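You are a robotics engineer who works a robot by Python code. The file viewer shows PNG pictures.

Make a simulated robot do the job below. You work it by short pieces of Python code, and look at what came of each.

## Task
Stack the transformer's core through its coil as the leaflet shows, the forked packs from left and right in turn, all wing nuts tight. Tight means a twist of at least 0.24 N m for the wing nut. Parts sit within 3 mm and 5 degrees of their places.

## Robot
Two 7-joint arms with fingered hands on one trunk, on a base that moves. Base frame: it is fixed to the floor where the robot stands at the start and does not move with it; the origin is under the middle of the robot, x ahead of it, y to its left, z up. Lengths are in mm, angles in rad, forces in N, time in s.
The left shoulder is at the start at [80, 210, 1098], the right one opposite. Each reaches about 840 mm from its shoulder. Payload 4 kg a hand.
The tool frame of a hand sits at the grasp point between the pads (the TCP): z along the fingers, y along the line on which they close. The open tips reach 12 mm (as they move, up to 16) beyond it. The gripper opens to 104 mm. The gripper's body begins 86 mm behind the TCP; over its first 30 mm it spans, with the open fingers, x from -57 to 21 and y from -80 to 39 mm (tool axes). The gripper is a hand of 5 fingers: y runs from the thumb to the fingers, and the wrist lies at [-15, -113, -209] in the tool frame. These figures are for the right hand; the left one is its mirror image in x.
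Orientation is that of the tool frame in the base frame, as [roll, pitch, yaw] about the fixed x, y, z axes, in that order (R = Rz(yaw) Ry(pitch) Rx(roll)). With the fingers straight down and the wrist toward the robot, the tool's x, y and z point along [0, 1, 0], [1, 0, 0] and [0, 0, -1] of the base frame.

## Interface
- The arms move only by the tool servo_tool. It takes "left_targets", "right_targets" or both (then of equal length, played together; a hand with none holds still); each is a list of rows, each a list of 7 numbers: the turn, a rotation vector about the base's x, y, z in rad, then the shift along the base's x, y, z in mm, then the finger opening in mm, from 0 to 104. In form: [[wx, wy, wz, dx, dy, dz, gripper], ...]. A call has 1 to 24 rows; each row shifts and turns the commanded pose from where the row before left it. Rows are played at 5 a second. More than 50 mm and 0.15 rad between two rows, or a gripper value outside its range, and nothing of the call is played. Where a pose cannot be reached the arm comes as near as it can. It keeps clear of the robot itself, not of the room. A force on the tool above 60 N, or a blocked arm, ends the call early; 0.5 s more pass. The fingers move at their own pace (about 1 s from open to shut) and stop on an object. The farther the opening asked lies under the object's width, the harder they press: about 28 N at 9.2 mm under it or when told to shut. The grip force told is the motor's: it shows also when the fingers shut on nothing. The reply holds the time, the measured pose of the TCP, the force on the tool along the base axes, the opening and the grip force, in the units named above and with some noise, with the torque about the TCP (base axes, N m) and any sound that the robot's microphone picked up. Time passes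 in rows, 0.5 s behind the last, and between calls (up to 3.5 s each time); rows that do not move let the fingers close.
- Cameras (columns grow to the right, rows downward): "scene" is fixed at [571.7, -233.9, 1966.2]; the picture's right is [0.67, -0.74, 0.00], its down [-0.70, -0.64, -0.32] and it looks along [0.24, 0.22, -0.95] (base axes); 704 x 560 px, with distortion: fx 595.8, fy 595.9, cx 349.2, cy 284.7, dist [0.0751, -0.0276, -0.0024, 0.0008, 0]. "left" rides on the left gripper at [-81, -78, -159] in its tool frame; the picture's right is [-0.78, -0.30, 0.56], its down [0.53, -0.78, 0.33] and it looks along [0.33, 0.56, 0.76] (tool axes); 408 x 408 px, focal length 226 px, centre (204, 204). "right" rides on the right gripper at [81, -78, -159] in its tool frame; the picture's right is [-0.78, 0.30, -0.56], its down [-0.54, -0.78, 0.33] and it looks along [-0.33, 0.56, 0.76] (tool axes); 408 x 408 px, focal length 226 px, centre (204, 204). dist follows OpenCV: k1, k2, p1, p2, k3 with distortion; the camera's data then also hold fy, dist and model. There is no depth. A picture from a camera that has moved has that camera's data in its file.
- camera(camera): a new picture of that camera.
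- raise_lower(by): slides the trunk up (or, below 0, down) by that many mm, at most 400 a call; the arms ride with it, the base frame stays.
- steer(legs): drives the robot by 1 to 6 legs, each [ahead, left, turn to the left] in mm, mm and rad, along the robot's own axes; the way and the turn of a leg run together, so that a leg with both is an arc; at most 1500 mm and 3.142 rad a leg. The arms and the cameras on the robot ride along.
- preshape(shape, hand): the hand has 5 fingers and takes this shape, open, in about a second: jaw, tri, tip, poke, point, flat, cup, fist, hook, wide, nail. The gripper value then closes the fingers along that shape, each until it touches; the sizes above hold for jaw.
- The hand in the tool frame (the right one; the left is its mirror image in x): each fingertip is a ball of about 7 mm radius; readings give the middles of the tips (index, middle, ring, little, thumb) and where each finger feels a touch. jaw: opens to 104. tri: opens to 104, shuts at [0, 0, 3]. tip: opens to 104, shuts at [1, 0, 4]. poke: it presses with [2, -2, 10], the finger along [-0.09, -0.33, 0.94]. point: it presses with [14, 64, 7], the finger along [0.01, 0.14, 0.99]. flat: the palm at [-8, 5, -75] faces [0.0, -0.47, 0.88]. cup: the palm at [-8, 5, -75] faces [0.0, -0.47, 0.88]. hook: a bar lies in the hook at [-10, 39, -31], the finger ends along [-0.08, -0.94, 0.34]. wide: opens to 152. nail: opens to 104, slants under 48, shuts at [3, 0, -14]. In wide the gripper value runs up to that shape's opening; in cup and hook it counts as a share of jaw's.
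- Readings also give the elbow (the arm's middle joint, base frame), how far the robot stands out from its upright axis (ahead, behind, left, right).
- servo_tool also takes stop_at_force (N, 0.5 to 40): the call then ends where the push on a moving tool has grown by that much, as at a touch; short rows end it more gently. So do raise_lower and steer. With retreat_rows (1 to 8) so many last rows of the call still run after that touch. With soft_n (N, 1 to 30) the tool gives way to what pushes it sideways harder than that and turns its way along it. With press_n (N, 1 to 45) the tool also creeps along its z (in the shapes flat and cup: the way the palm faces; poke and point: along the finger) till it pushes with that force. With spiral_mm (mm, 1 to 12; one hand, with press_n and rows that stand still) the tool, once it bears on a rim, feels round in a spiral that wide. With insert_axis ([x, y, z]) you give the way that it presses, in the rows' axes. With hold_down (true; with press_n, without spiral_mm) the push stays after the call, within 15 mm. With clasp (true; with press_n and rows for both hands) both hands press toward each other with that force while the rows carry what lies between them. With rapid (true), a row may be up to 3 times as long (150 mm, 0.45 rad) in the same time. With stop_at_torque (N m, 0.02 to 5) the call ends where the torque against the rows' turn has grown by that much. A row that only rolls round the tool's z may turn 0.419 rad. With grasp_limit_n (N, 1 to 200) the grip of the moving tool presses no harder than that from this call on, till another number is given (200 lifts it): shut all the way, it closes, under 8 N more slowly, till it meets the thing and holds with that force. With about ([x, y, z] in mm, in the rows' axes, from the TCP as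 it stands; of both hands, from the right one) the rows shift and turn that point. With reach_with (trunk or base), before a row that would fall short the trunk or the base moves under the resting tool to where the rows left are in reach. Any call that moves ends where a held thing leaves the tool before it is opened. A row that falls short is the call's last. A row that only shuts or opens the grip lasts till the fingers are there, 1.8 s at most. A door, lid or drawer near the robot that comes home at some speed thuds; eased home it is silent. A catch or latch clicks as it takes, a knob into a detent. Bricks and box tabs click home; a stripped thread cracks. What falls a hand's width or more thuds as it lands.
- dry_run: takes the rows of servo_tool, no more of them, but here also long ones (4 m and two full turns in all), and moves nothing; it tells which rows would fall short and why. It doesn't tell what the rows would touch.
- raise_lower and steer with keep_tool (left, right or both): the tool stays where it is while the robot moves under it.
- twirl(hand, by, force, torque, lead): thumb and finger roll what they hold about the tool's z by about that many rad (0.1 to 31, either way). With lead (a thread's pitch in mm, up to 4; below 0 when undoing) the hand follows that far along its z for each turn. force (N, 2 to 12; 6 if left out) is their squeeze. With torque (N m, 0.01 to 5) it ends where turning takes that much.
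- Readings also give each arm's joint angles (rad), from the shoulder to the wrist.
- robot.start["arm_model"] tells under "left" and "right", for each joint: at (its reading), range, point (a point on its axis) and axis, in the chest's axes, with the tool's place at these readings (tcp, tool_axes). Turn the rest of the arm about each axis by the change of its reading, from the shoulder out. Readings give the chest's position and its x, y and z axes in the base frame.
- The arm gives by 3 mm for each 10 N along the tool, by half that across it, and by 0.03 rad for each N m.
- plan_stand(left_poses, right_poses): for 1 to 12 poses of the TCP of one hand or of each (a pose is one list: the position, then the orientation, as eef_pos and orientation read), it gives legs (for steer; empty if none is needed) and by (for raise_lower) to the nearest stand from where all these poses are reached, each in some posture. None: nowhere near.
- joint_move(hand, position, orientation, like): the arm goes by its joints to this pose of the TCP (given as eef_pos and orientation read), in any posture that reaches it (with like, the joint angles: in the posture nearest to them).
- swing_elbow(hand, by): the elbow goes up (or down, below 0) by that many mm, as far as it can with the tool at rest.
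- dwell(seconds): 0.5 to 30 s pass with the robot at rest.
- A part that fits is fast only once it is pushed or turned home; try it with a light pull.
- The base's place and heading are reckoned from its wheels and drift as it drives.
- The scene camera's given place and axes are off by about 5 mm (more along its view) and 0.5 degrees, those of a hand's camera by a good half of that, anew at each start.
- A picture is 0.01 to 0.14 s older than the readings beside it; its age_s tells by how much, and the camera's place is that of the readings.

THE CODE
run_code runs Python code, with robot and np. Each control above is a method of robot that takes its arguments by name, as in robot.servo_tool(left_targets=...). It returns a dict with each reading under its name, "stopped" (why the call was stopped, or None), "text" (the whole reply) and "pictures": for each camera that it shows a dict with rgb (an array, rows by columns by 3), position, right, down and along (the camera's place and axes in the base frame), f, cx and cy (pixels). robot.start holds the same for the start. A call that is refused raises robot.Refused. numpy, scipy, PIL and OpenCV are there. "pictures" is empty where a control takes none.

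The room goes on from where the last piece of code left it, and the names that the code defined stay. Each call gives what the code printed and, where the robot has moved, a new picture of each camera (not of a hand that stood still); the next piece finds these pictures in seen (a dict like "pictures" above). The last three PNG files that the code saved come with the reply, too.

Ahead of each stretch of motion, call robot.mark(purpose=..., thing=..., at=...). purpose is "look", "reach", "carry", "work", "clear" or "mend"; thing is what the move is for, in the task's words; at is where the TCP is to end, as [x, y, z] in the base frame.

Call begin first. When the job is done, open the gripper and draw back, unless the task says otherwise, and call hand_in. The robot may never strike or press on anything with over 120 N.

Request:
begin()

```text
The code runs in /workdir/runs/start0.
clock: 0.0
left_eef_pos: [541.8, 278.1, 1126.1]
left_orientation: [3.141, 0.0, 1.572]
left_ft_force: [0.5, -0.1, 0.3]
left_moment: [-0.02, -0.02, 0.0]
left_gripper_width: 103.7
left_gripper_force: 0.1
left_shape: jaw
left_fingertips: [[-6.4, 58.8, 2.4], [10.2, 59.0, 4.5], [28.5, 59.0, -0.1], [42.8, 57.4, -19.0], [-0.1, -59.3, 2.4]]
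left_joint angles: [0.614, 1.553, -0.527, 1.41, 0.873, -2.007, 0.339]
left_elbow: [319.6, 393.0, 1076.0]
right_eef_pos: [465.2, -157.5, 1151.9]
right_orientation: [3.141, 0.001, 1.57]
right_ft_force: [-0.7, 0.0, 0.3]
right_moment: [0.0, -0.03, 0.01]
right_gripper_width: 103.7
right_gripper_force: 0.1
right_shape: jaw
right_fingertips: [[5.5, 58.7, 2.2], [-11.1, 59.0, 4.1], [-27.5, 59.2, -0.1], [-42.0, 57.3, -19.4], [-0.7, -59.3, 2.2]]
right_joint angles: [-0.792, 1.754, 0.682, 1.644, -1.3, -2.005, -0.707]
right_elbow: [280.5, 11.7, 1137.3]
trunk travel left (down, up): [-473.0, 367.0]
robot x, y, heading: [-0.1, -4.6, 0.003]
stands out: [618.0, 271.0, 470.0, 295.0]
chest position: [-3.0, 5.1, 1100.5]
chest axes: [[1.0, 0.0, 0.0032], [0.0, 1.0, -0.0059], [-0.0032, 0.0059, 1.0]]
at 0 s; pictures: scene, right, left
```

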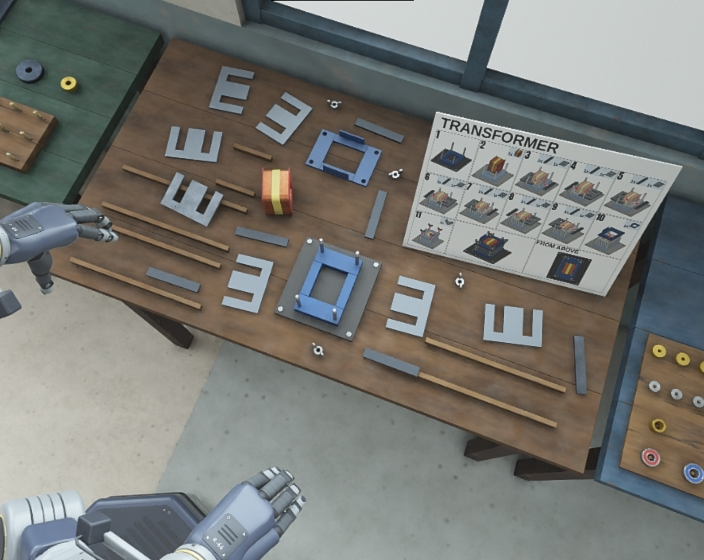

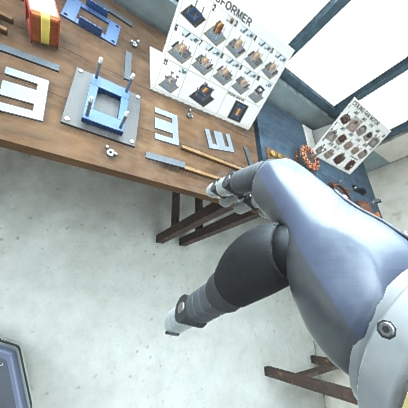

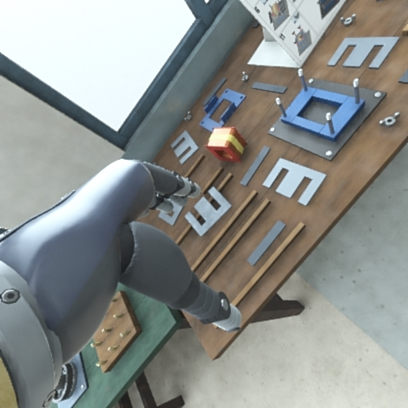

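```python
from PIL import Image
import cv2, os
print(os.getcwd())
print(robot.start.keys())
for k,p in robot.start['pictures'].items():
    print(k,{a:b for a,b in p.items() if a!='rgb'})
print(robot.start['arm_model'])
sc=robot.start['pictures']['scene']['rgb']
def crop(img,x0,y0,x1,y1,s,name):
    im=Image.fromarray(np.asarray(img).astype(np.uint8)[y0:y1,x0:x1]).resize((int((x1-x0)*s),int((y1-y0)*s)),Image.LANCZOS)
    im.save(name)
crop(sc,395,100,695,305,4.5,'a.png')
crop(sc,50,40,420,380,3.5,'b.png')
crop(sc,260,220,620,470,3.5,'c.png')
```

```text
/workdir/runs/start0
dict_keys(['stopped', 'text', 'clock', 'left_eef_pos', 'left_orientation', 'left_ft_force', 'left_moment', 'left_gripper_width', 'left_gripper_force', 'left_shape', 'left_fingertips', 'left_joint angles', 'left_elbow', 'right_eef_pos', 'right_orientation', 'right_ft_force', 'right_moment', 'right_gripper_width', 'right_gripper_force', 'right_shape', 'right_fingertips', 'right_joint angles', 'right_elbow', 'trunk travel left (down, up)', 'robot x, y, heading', 'stands out', 'chest position', 'chest axes', 'pictures', 'arm_model'])
scene {'position': array([ 571.7, -233.9, 1966.2]), 'right': array([ 0.6739, -0.7388,  0.    ]), 'down': array([-0.699 , -0.6376, -0.324 ]), 'along': array([ 0.2393,  0.2183, -0.9461]), 'f': 595.8, 'cx': 349.2, 'cy': 284.7, 'fy': 595.9, 'dist': array([ 0.0751, -0.0276, -0.0024,  0.0008,  0.    ]), 'model': 'radial', 'age_s': 0.029}
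right {'position': array([ 387.4,  -77.2, 1311.4]), 'right': array([ 0.2937, -0.7764,  0.5576]), 'down': array([-0.7771, -0.5336, -0.3337]), 'along': array([ 0.5566, -0.3354, -0.76  ]), 'f': 226.0, 'cx': 204.0, 'cy': 204.0, 'age_s': 0.019}
left {'position': array([ 464.9,  198.7, 1286. ]), 'right': array([-0.295 , -0.7775, -0.5554]), 'down': array([-0.7764,  0.5339, -0.3349]), 'along': array([ 0.5569,  0.3325, -0.7611]), 'f': 226.0, 'cx': 204.0, 'cy': 204.0, 'age_s': 0.024}
{'left': {'at': [0.61401, 1.55352, -0.52779, 1.40988, 0.87336, -2.00765, 0.33877], 'range': [[-1.8675, 1.8675], [-1.15192, 2.16421], [-2.56563, 2.56563], [0.03491, 2.56563], [-2.86234, 2.86234], [-2.00713, 2.00713], [-3.00197, 3.00197]], 'point': [[83.7, 203.2, 68.7], [83.5, 203.6, -1.3], [157.0, 255.4, -2.8], [322.5, 384.6, -23.5], [348.9, 342.1, 60.9], [437.0, 278.8, 233.6], [478.9, 279.4, 177.5]], 'axis': [[0.0032, -0.0059, 1.0], [0.5762, -0.8173, -0.0066], [-0.8171, -0.5762, 0.0166], [0.489, -0.7081, -0.5093], [-0.4322, 0.3105, -0.8466], [-0.2667, -0.9409, -0.2089], [-0.5976, -0.0086, 0.8017]], 'slides': [False, False, False, False, False, False, False], 'tcp': [549.4, 266.0, 23.6], 'tool_axes': [[0.0001, 0.9999, 0.0109], [1.0, -0.0001, -0.0052], [-0.0052, 0.0109, -0.9999]]}, 'right': {'at': [-0.79168, 1.75388, 0.68277, 1.64393, -1.30079, -2.00538, -0.70773], 'range': [[-1.8675, 1.8675], [-1.15192, 2.16421], [-2.56563, 2.56563], [0.03491, 2.56563], [-2.86234, 2.86234], [-2.00713, 2.00713], [-3.00197, 3.00197]], 'point': [[83.7, -216.8, 66.2], [83.5, -216.4, -3.8], [145.7, -153.6, 12.8], [283.9, 4.1, 36.2], [298.4, -66.4, 102.8], [359.8, -188.4, 254.4], [401.6, -187.8, 198.3]], 'axis': [[-0.0032, 0.0059, -1.0], [0.7116, -0.7026, -0.0064], [0.6915, 0.6986, 0.1839], [0.6307, -0.4597, -0.6252], [0.3007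, -0.5978, 0.7431], [-0.5212, -0.7555, -0.3969], [0.5978, 0.0087, -0.8016]], 'slides': [False, False, False, False, False, False, False], 'tcp': [472.2, -171.1, 44.8], 'tool_axes': [[0.0001, 0.9999, 0.0109], [1.0, -0.0001, -0.0051], [-0.0051, 0.0109, -0.9999]]}}
at 0 s; pictures: a.png, b.png, c.png
```

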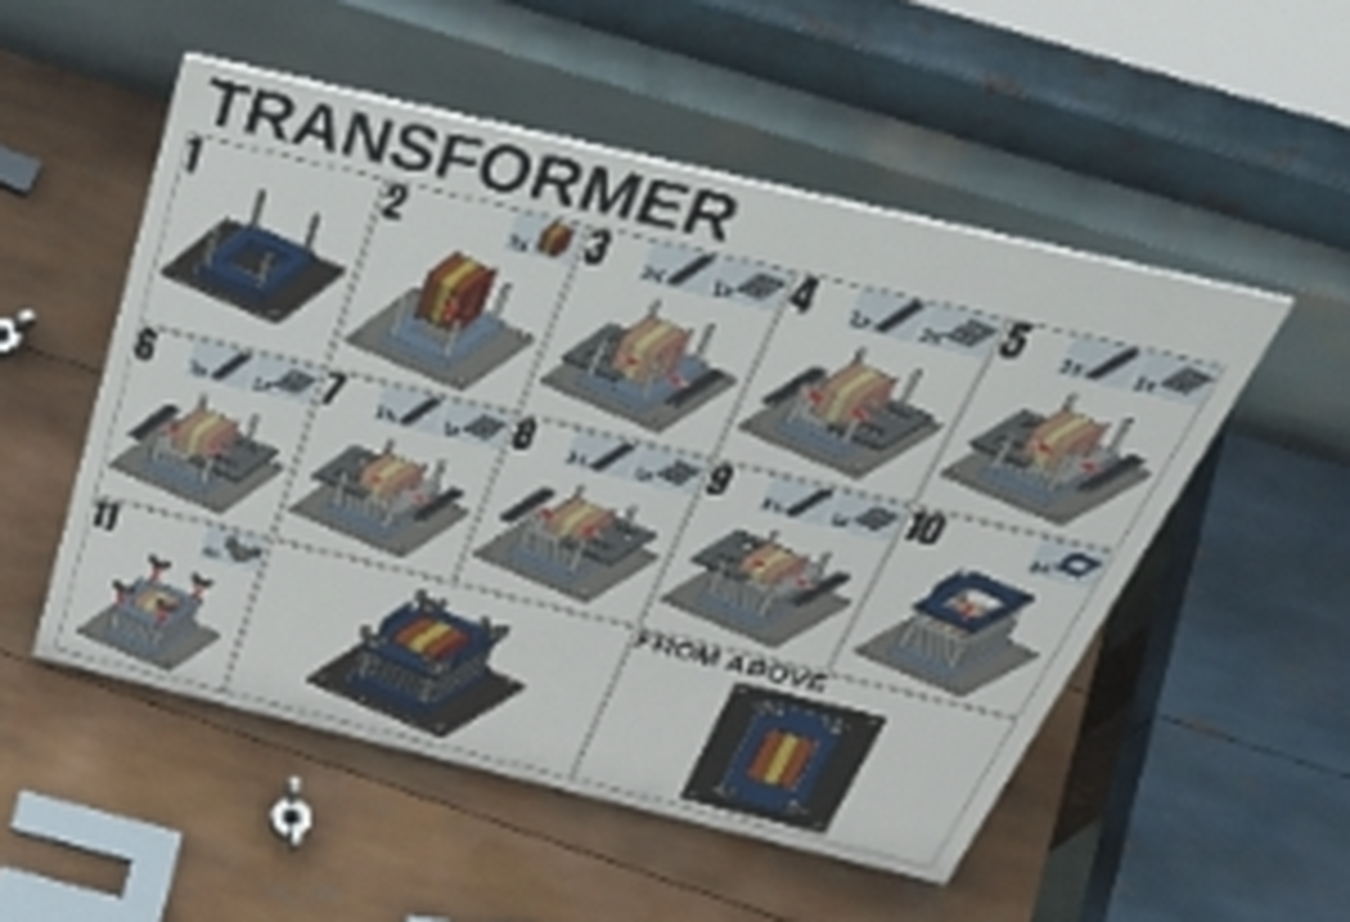

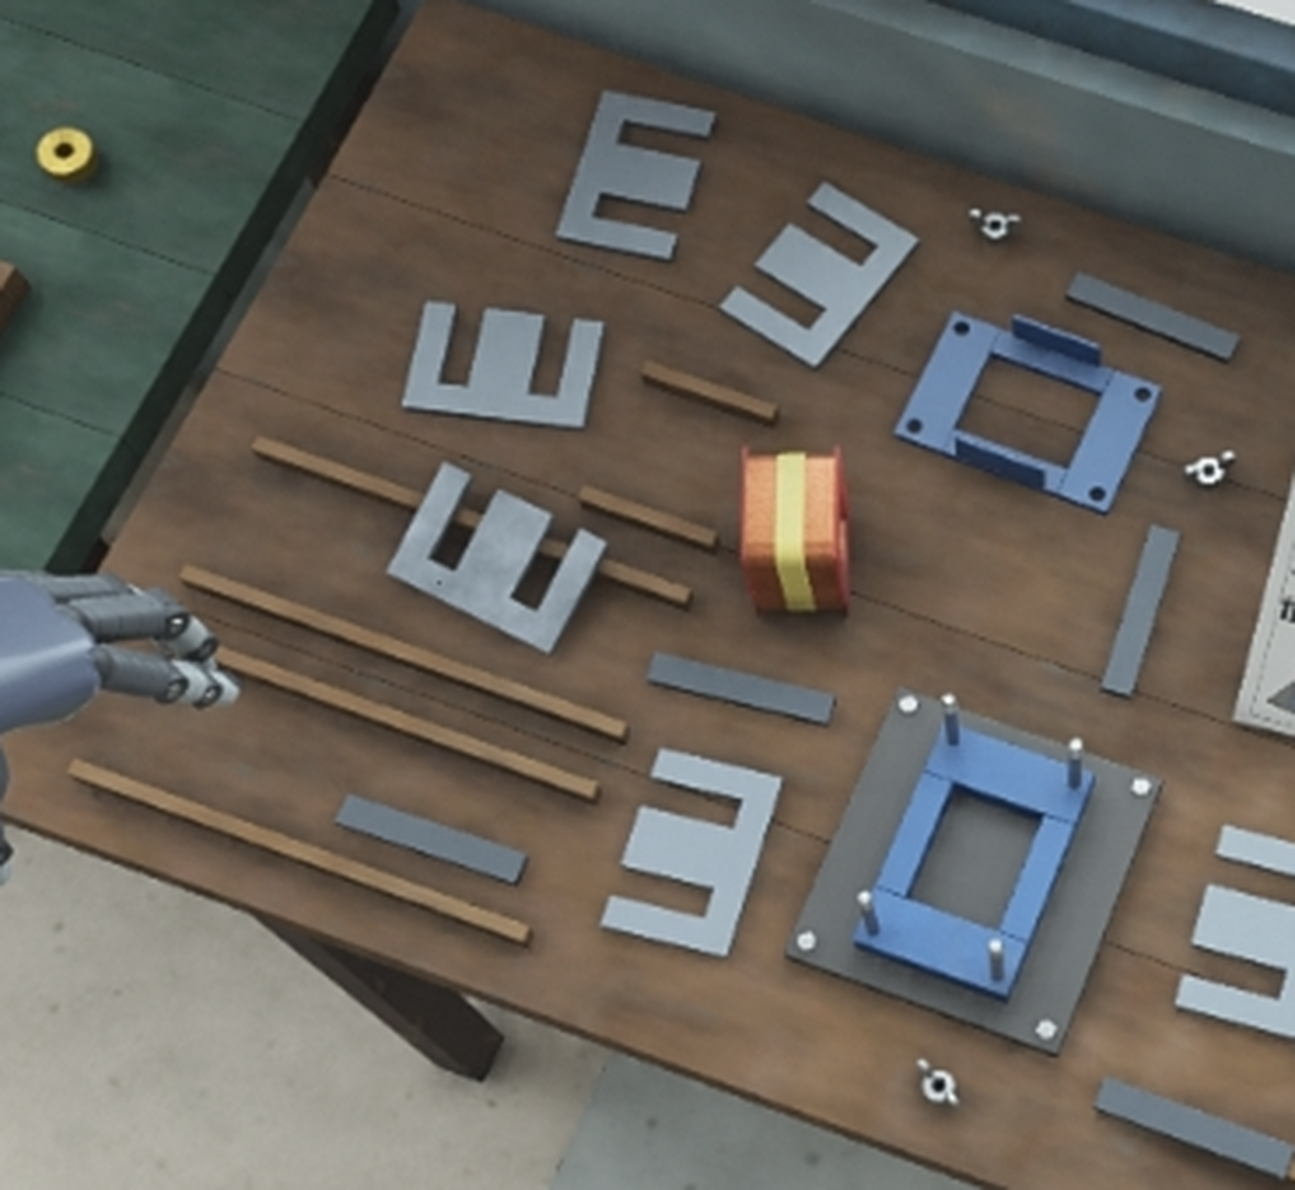

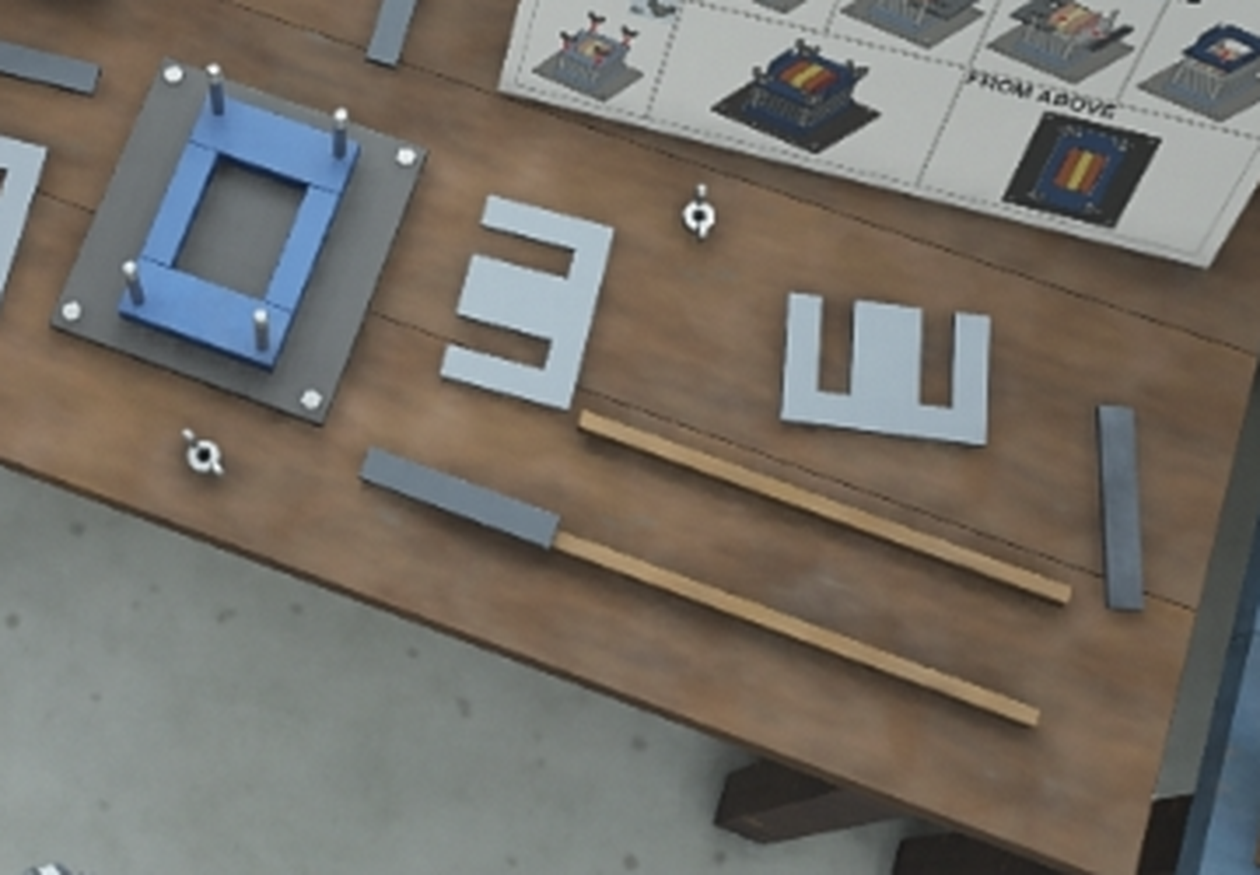

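```python
def grab(cam,n=8):
    ims=[];p=None
    for i in range(n):
        r=robot.camera(camera=cam); p=r['pictures'][cam]; ims.append(p['rgb'].astype(np.float32))
    q=dict(p); q['rgb']=np.mean(ims,0); q['clock']=r.get('clock'); return q
S0=grab('scene',12); L0=grab('left',8); R0=grab('right',8)
print(S0['clock'],L0['clock'],R0['clock'])
def crop(img,x0,y0,x1,y1,s,name,gamma=1.0):
    a=np.asarray(img).astype(np.float32)[y0:y1,x0:x1]
    a=255*(np.clip(a,0,255)/255)**gamma
    im=cv2.resize(a,None,fx=s,fy=s,interpolation=cv2.INTER_CUBIC)
    Image.fromarray(np.clip(im,0,255).astype(np.uint8)).save(name)
crop(S0['rgb'],410,125,565,265,9,'a.png')
crop(L0['rgb'],130,0,408,360,4,'b.png')
crop(R0['rgb'],0,0,300,210,4.5,'c.png')
```

```text
None None None
at 0 s; pictures: a.png, b.png, c.png
```

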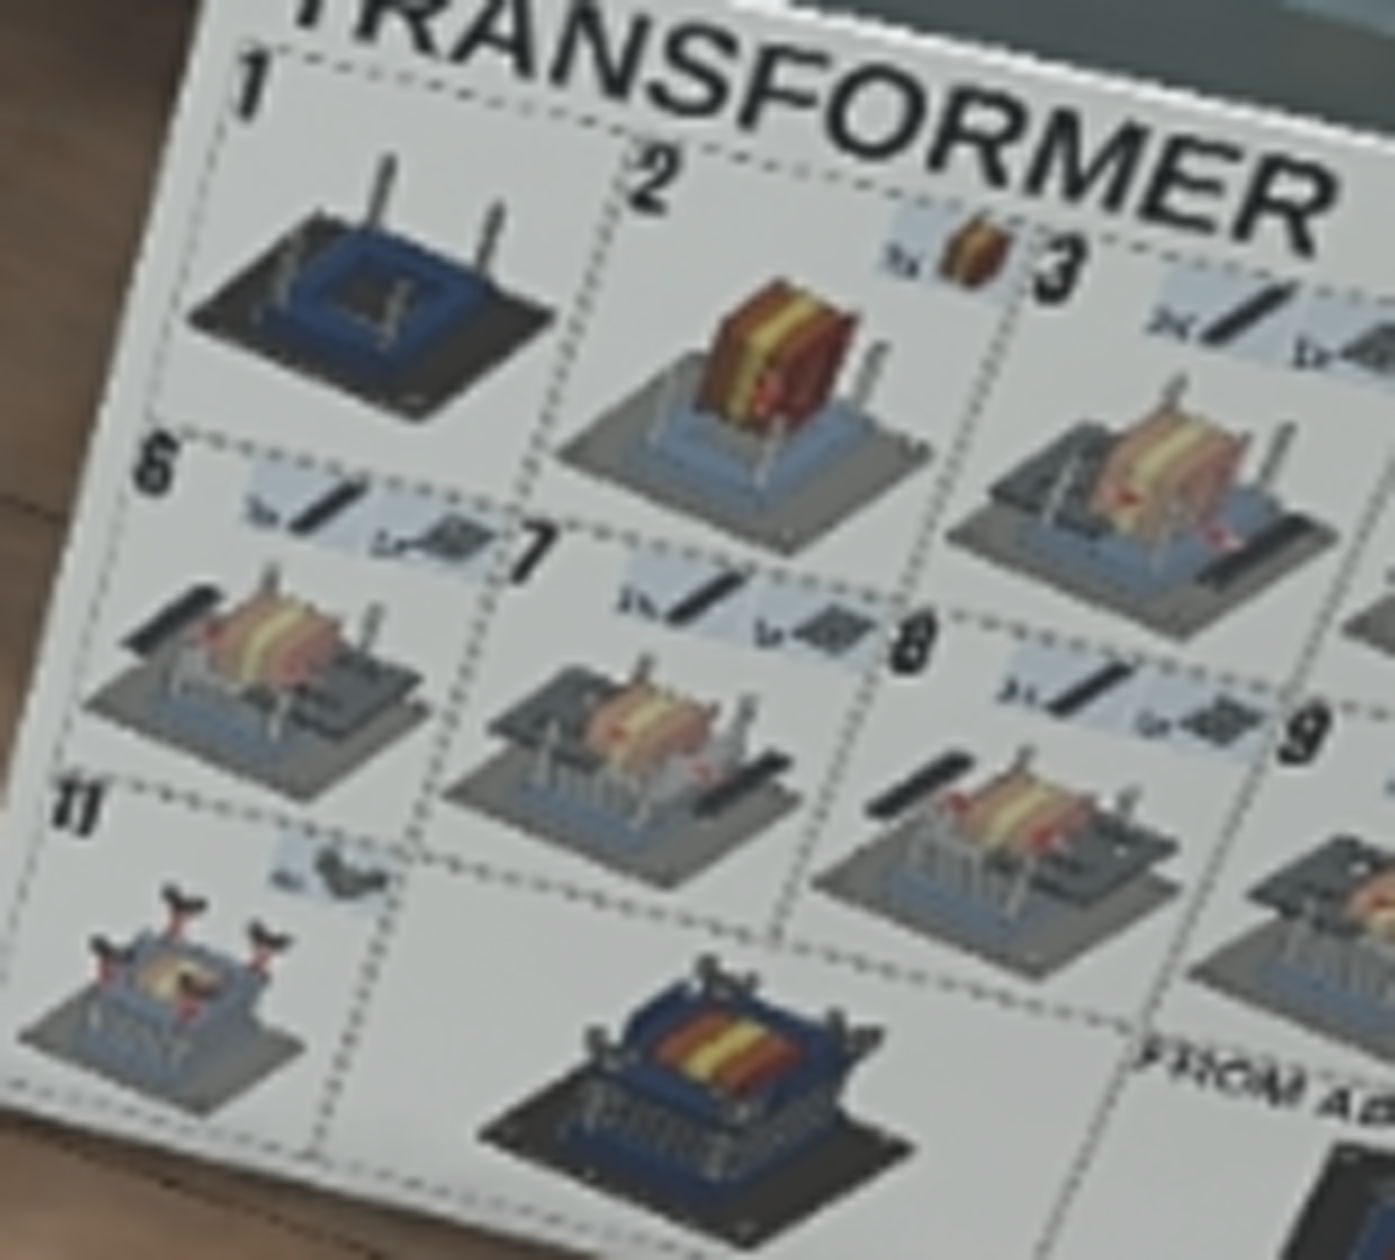

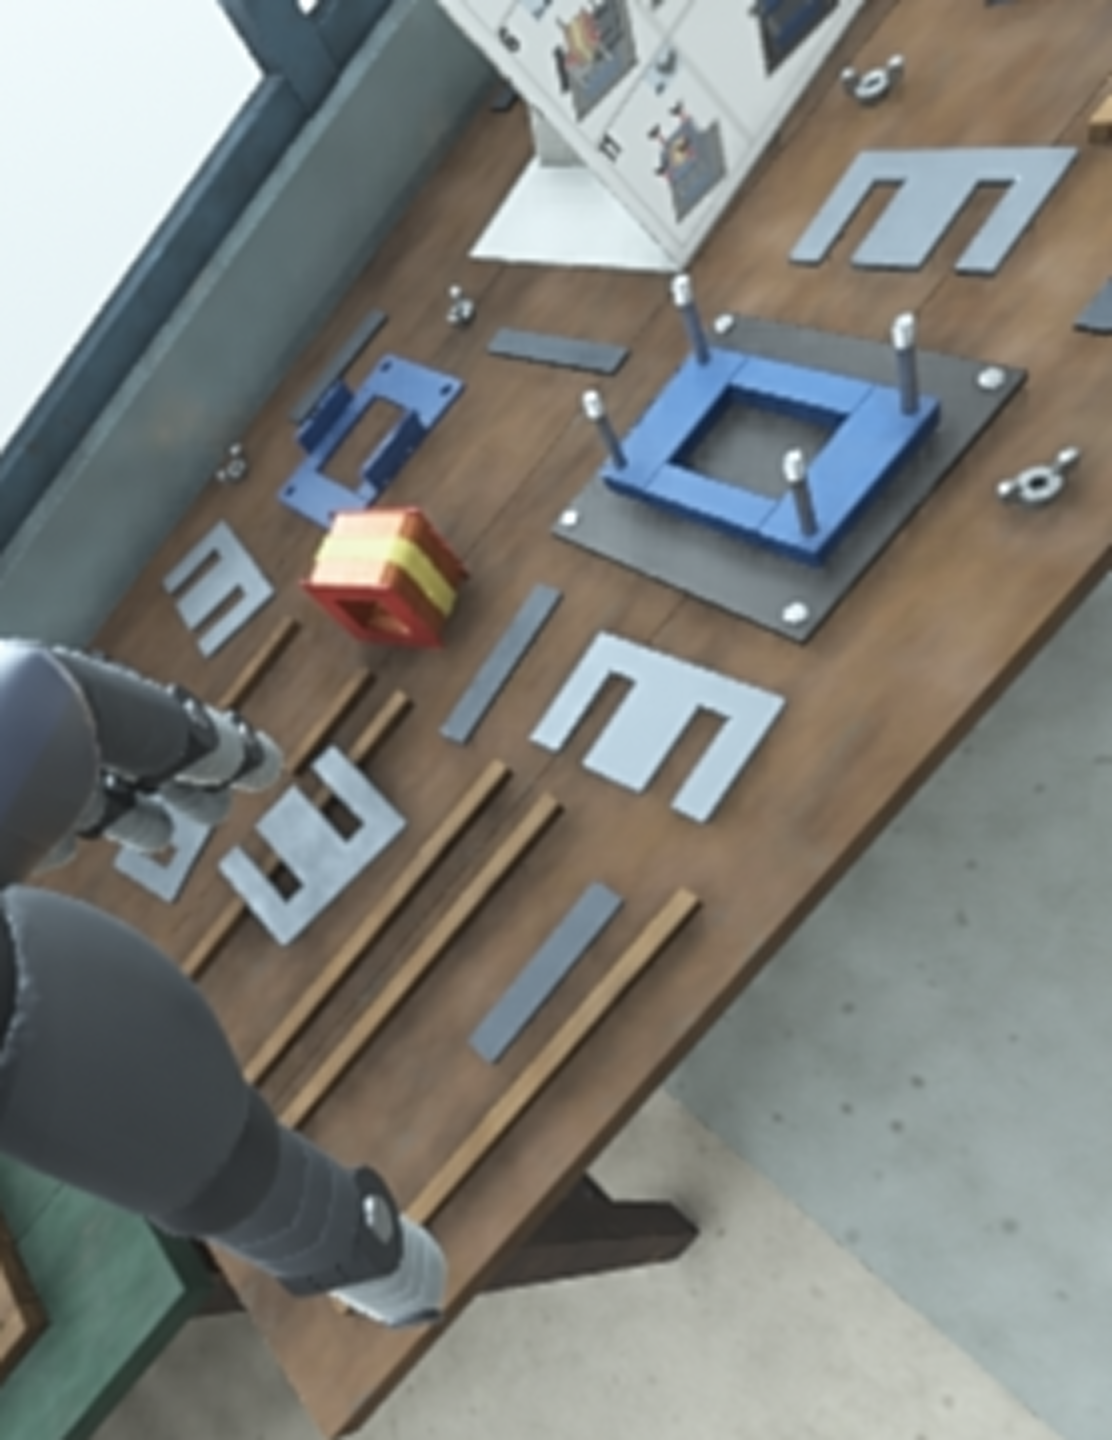

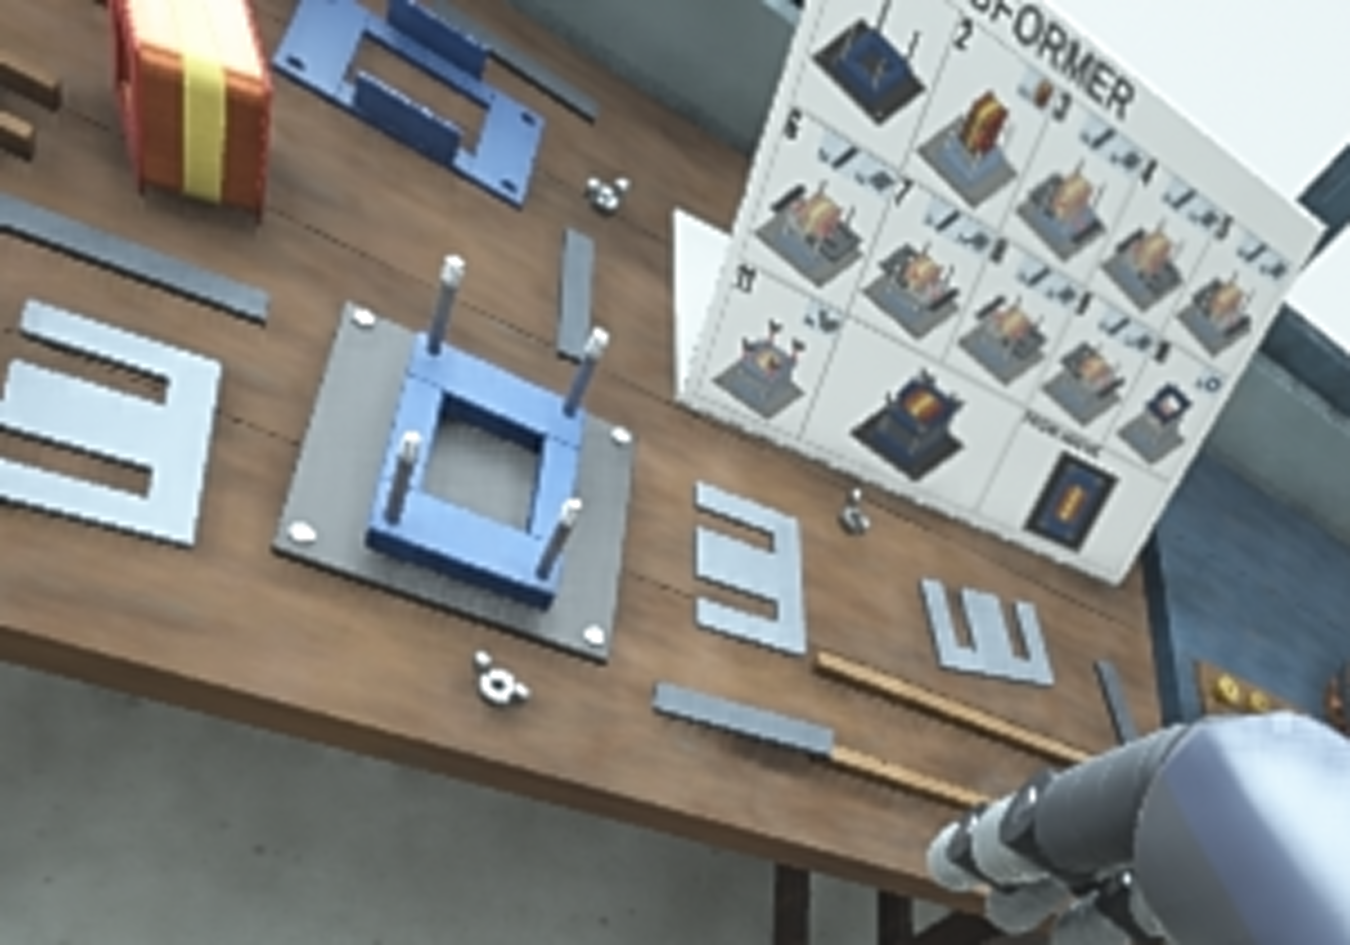

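```python
def cam_axes(c):
    R=np.array([c['right'],c['down'],c['along']],float)
    u,s,vt=np.linalg.svd(R); return u@vt
def proj(c,P):
    P=np.asarray(P,float); R=cam_axes(c)
    q=(P-np.asarray(c['position']))@R.T
    x=q[...,0]/q[...,2]; y=q[...,1]/q[...,2]
    if 'dist' in c and c['dist'] is not None:
        k1,k2,p1,p2,k3=c['dist']; r2=x*x+y*y; g=1+k1*r2+k2*r2*r2+k3*r2**3
        x,y=x*g+2*p1*x*y+p2*(r2+2*x*x), y*g+p1*(r2+2*y*y)+2*p2*x*y
    return np.stack([c['f']*x+c['cx'],c.get('fy',c['f'])*y+c['cy']],-1)
def ray(c,uv):
    x=(uv[0]-c['cx'])/c['f']; y=(uv[1]-c['cy'])/c.get('fy',c['f'])
    if 'dist' in c and c['dist'] is not None:
        k1,k2,p1,p2,k3=c['dist']; x0,y0=x,y
        for i in range(20):
            r2=x*x+y*y; g=1+k1*r2+k2*r2*r2+k3*r2**3
            x,y=(x0-2*p1*x*y-p2*(r2+2*x*x))/g,(y0-p1*(r2+2*y*y)-2*p2*x*y)/g
    d=cam_axes(c).T@np.array([x,y,1.]); return d/np.linalg.norm(d)
def onz(c,uv,z):
    d=ray(c,uv); o=np.asarray(c['position']); return o+d*(z-o[2])/d[2]
def tri(obs):
    A=np.zeros((3,3));b=np.zeros(3)
    for c,uv in obs:
        d=ray(c,uv);M=np.eye(3)-np.outer(d,d);A+=M;b+=M@np.asarray(c['position'])
    P=np.linalg.solve(A,b)
    return P,[np.round(proj(c,P)-np.array(uv),1) for c,uv in obs]
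def cp(x0,y0,s,u,v): return (x0+(u+.5)/s-.5,y0+(v+.5)/s-.5)
Sb=lambda u,v:cp(50,40,3.5,u,v); Lb=lambda u,v:cp(130,0,4,u,v); Rb=lambda u,v:cp(0,0,4.5,u,v)
pts={'screwNL':[(807,941),(795,612),(302,532)],'screwNR':[(1046,1029),(990,378),(594,635)],'screwFL':[(908,704),(570,517),(364,318)],'screwFR':[(1141,786),(724,323),(621,436)],
'studNL':[(865,899),(794,460),(410,441)],'studNR':[(995,947),(904,324),(571,507)],'studFL':[(948,702),(591,400),(453,264)],'studFR':[(1076,747),(681,284),(597,337)],
'Ecorner1':[(782,777),(603,632),(220,362)],'Ecorner2':[(727,955),(785,697),(194,545)],'nut':[(938,1085),(1039,483),(498,685)]}
for k,(s,l,r) in pts.items():
    P,e=tri([(S0,Sb(*s)),(L0,Lb(*l)),(R0,Rb(*r))]); print(k,P.round(1),e)
```

```text
screwNL [731.6  97.  819.3] [array([0.8, 0.5]), array([0.5, 0.9]), array([-0.2, -1.3])]
screwNR [785.3 -38.9 819.8] [array([0.6, 0.5]), array([0.6, 0.7]), array([-0.2, -1. ])]
screwFL [876.3 154.7 820. ] [array([0.9, 1. ]), array([0.1, 0.9]), array([-0.1, -1.5])]
screwFR [930.7  18.5 819.5] [array([0.5, 0.8]), array([0. , 0.7]), array([ 0., -1.])]
studNL [759.5  70.  891. ] [array([0.7, 0.5]), array([0.5, 0.9]), array([-0.1, -1.3])]
studNR [786.9   0.  891.6] [array([0.5, 0.3]), array([0.6, 0.9]), array([ 0. , -1.1])]
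studFL [873.5 115.8 891.8] [array([0.6, 0.5]), array([0.2, 0.6]), array([-0.1, -1. ])]
studFR [901.4  45.5 892. ] [array([0.2, 0.4]), array([0.2, 0.8]), array([ 0.3, -0.8])]
Ecorner1 [793.4 178.8 815.2] [array([0.8, 1.1]), array([-0.3,  0.7]), array([-0.2, -1.2])]
Ecorner2 [695.6 125.9 812.8] [array([1.2, 0.9]), array([0.5, 1.2]), array([-0.4, -1.7])]
nut [720.8 -16.  818.4] [array([0.7, 0.7]), array([0.5, 0.7]), array([-0.3, -1.1])]
at 0 s; pictures: none, as the robot has not moved
```

```python
O=np.array([830.3,57.8,0.]); TH=np.radians(21.7)
def Rz(a): c,s=np.cos(a),np.sin(a); return np.array([[c,-s,0],[s,c,0],[0,0,1.]])
def T2B(p): return O+np.asarray(p,float)@Rz(TH).T
def B2T(p): return (np.asarray(p,float)-O)@Rz(TH)
def ortho(c,u0,u1,v0,v1,z,s,name=None,grid=50,gamma=1.0,lines=None):
    # image: up = +u, left = +v
    H=int((u1-u0)*s);W=int((v1-v0)*s)
    uu=u1-(np.arange(H)+.5)/s; vv=v1-(np.arange(W)+.5)/s
    U,V=np.meshgrid(uu,vv,indexing='ij')
    P=T2B(np.stack([U,V,np.full_like(U,z)],-1))
    px=proj(c,P).astype(np.float32)
    behind=((P-np.asarray(c['position']))@np.asarray(c['along']))<=1
    px[behind]=-10
    im=cv2.remap(np.asarray(c['rgb'],np.float32),px[...,0],px[...,1],cv2.INTER_CUBIC)
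    im=np.clip(255*(np.clip(im,0,255)/255)**gamma,0,255).astype(np.uint8).copy()
    if grid:
        for u in np.arange(np.ceil(u0/grid)*grid,u1,grid):
            y=int((u1-u)*s); cv2.line(im,(0,y),(12,y),(255,255,0),1); cv2.putText(im,str(int(u)),(14,y+4),0,0.4,(255,255,0),1)
            for v in np.arange(np.ceil(v0/grid)*grid,v1,grid):
                cv2.drawMarker(im,(int((v1-v)*s),y),(0,255,0),cv2.MARKER_CROSS,5,1)
        for v in np.arange(np.ceil(v0/grid)*grid,v1,grid):
            x=int((v1-v)*s); cv2.line(im,(x,0),(x,10),(255,255,0),1); cv2.putText(im,str(int(v)),(x-12,22),0,0.4,(255,255,0),1)
    if lines:
        for ln in lines:
            q=np.array([[(v1-p[1])*s-.5,(u1-p[0])*s-.5] for p in ln]); cv2.polylines(im,[np.round(q*16).astype(np.int32)],True,(255,0,0),1,cv2.LINE_AA,4)
    if name: Image.fromarray(im).save(name)
    return im
ortho(S0,-180,480,-600,600,814,1.3,'a.png')
ortho(L0,-180,560,-500,600,814,1.3,'b.png')
crop(L0['rgb'],225,0,305,70,14,'c.png',0.8)
```

```text
at 0 s; pictures: a.png, b.png, c.png
```

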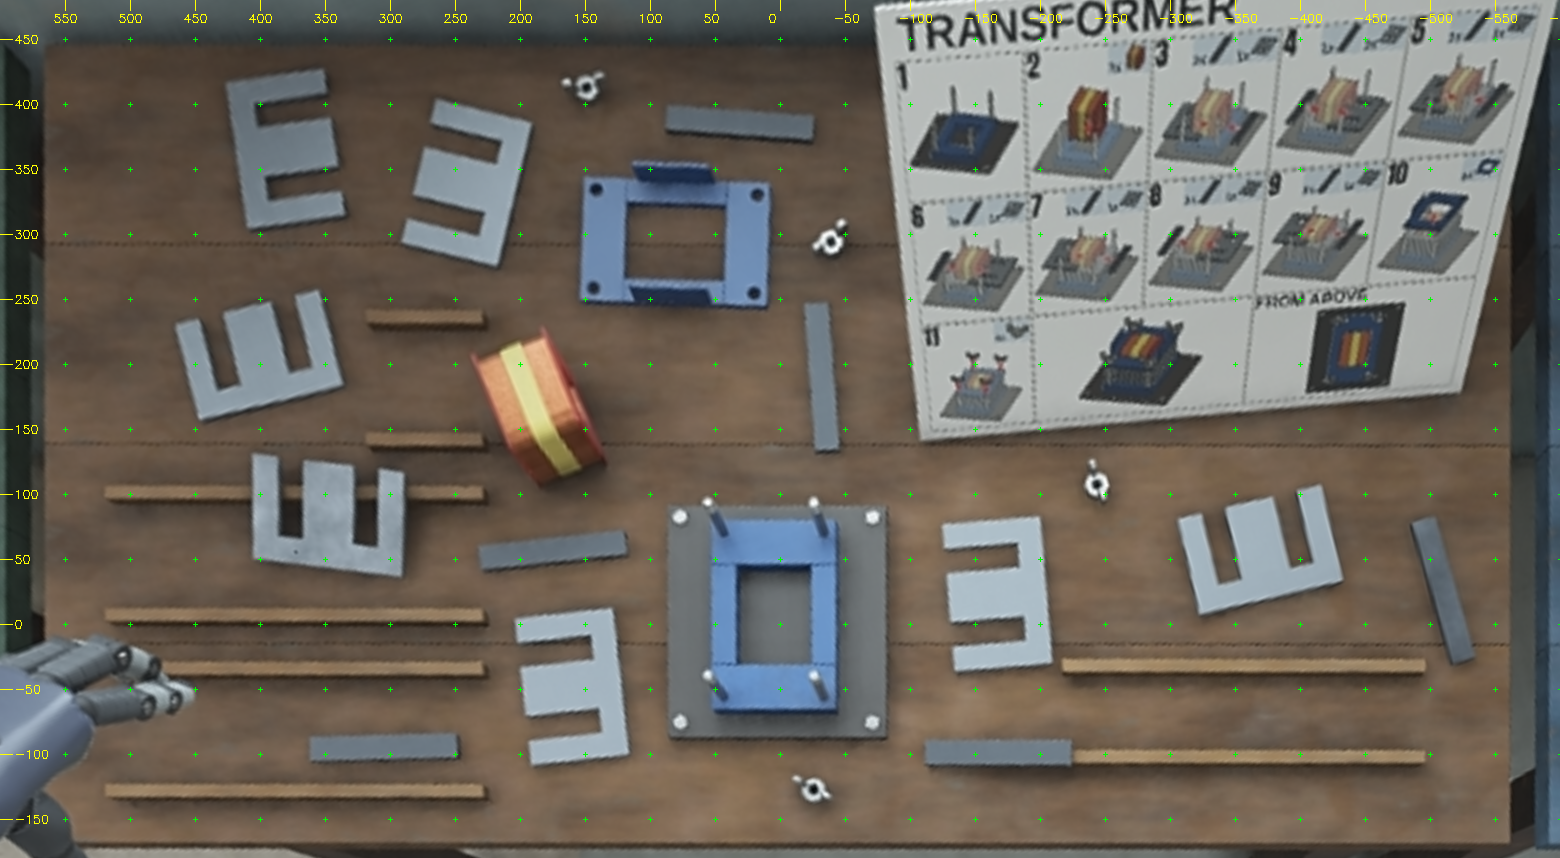

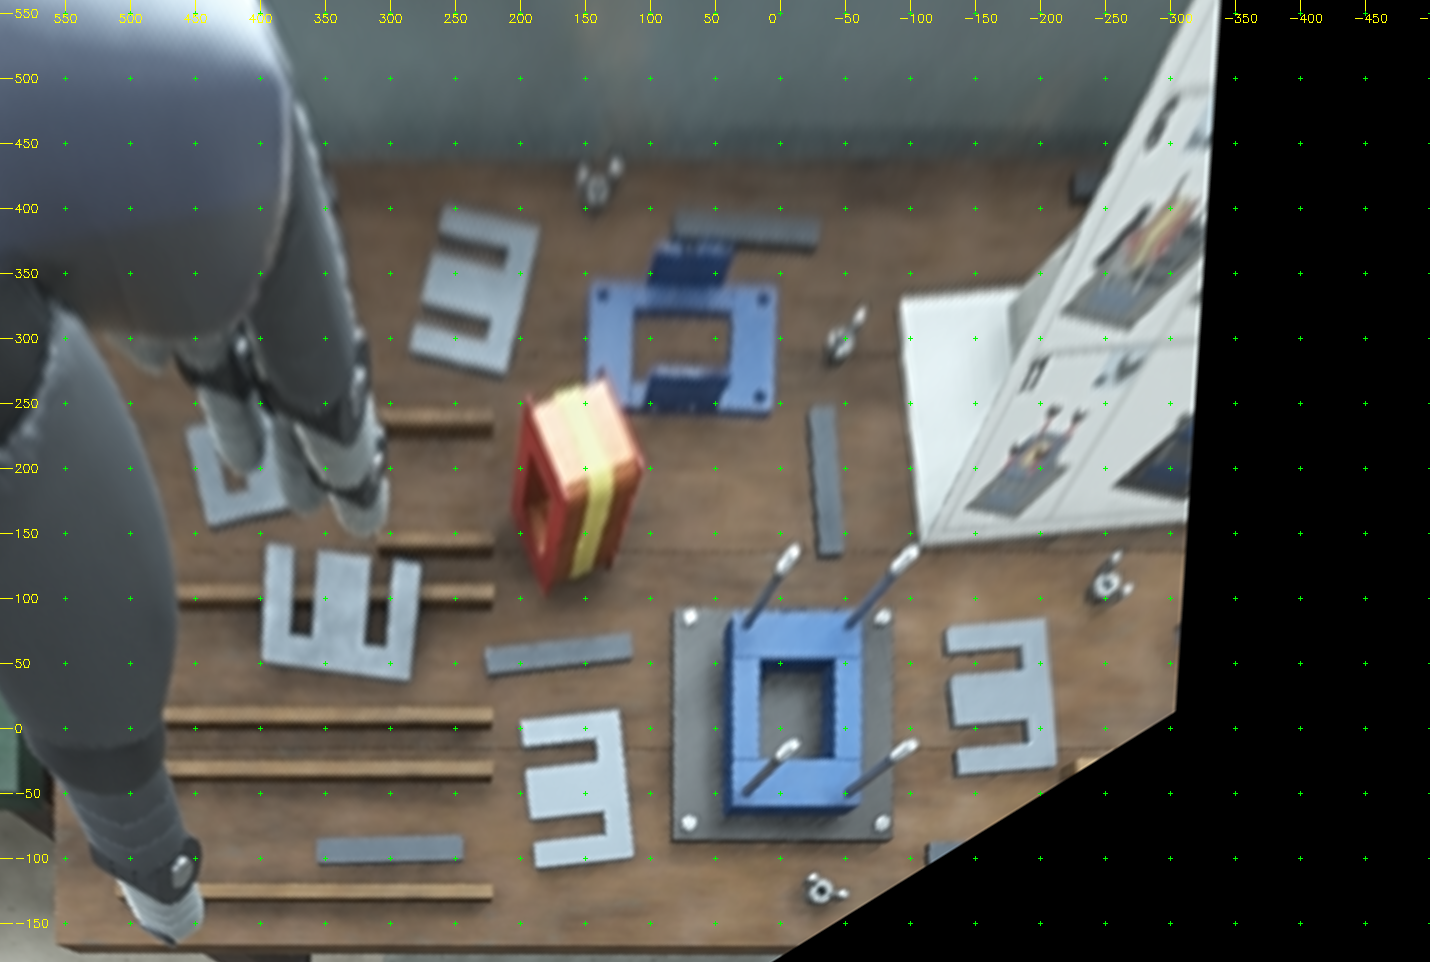

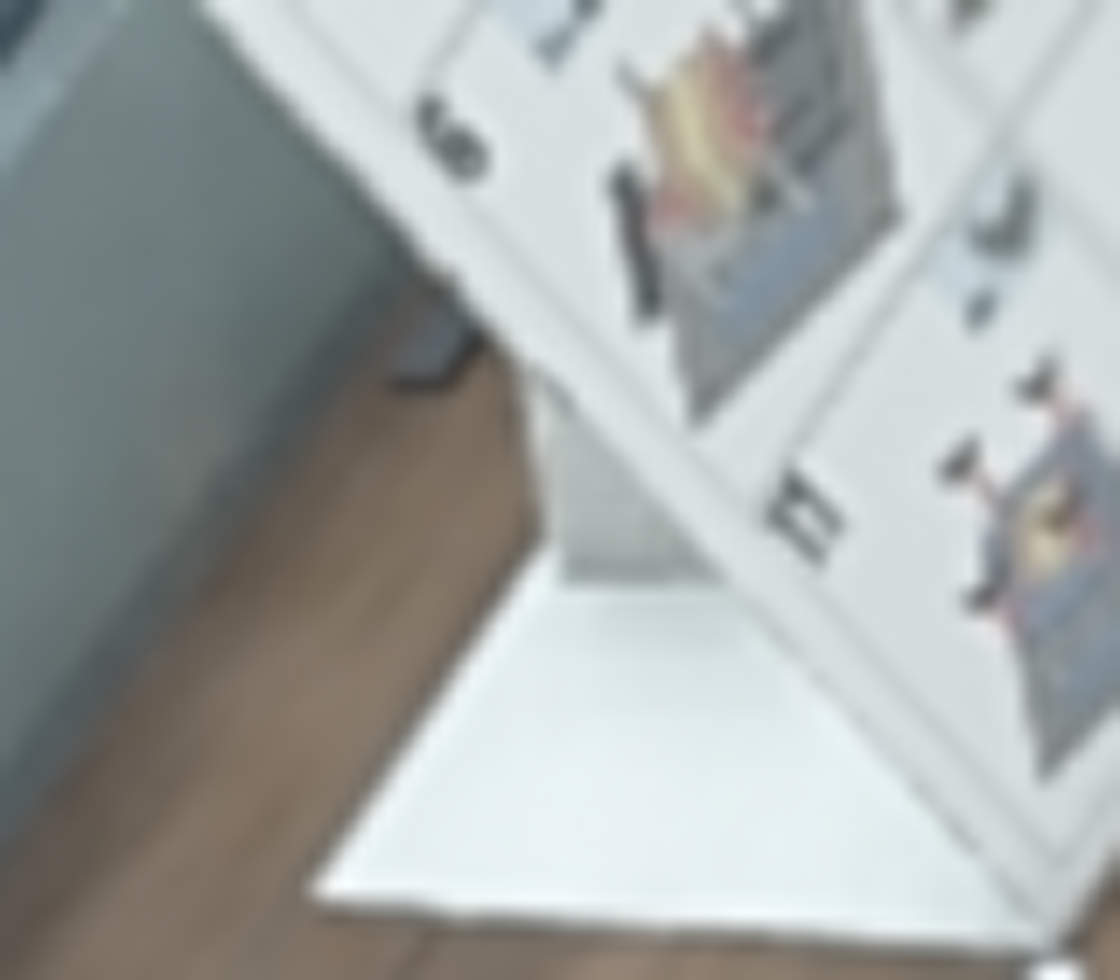

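```python
crop(R0['rgb'],130,0,408,200,5,'a.png')
crop(S0['rgb'],220,0,704,320,3,'b.png')
crop(L0['rgb'],0,0,300,200,4.5,'c.png')
```

```text
at 0 s; pictures: a.png, b.png, c.png
```

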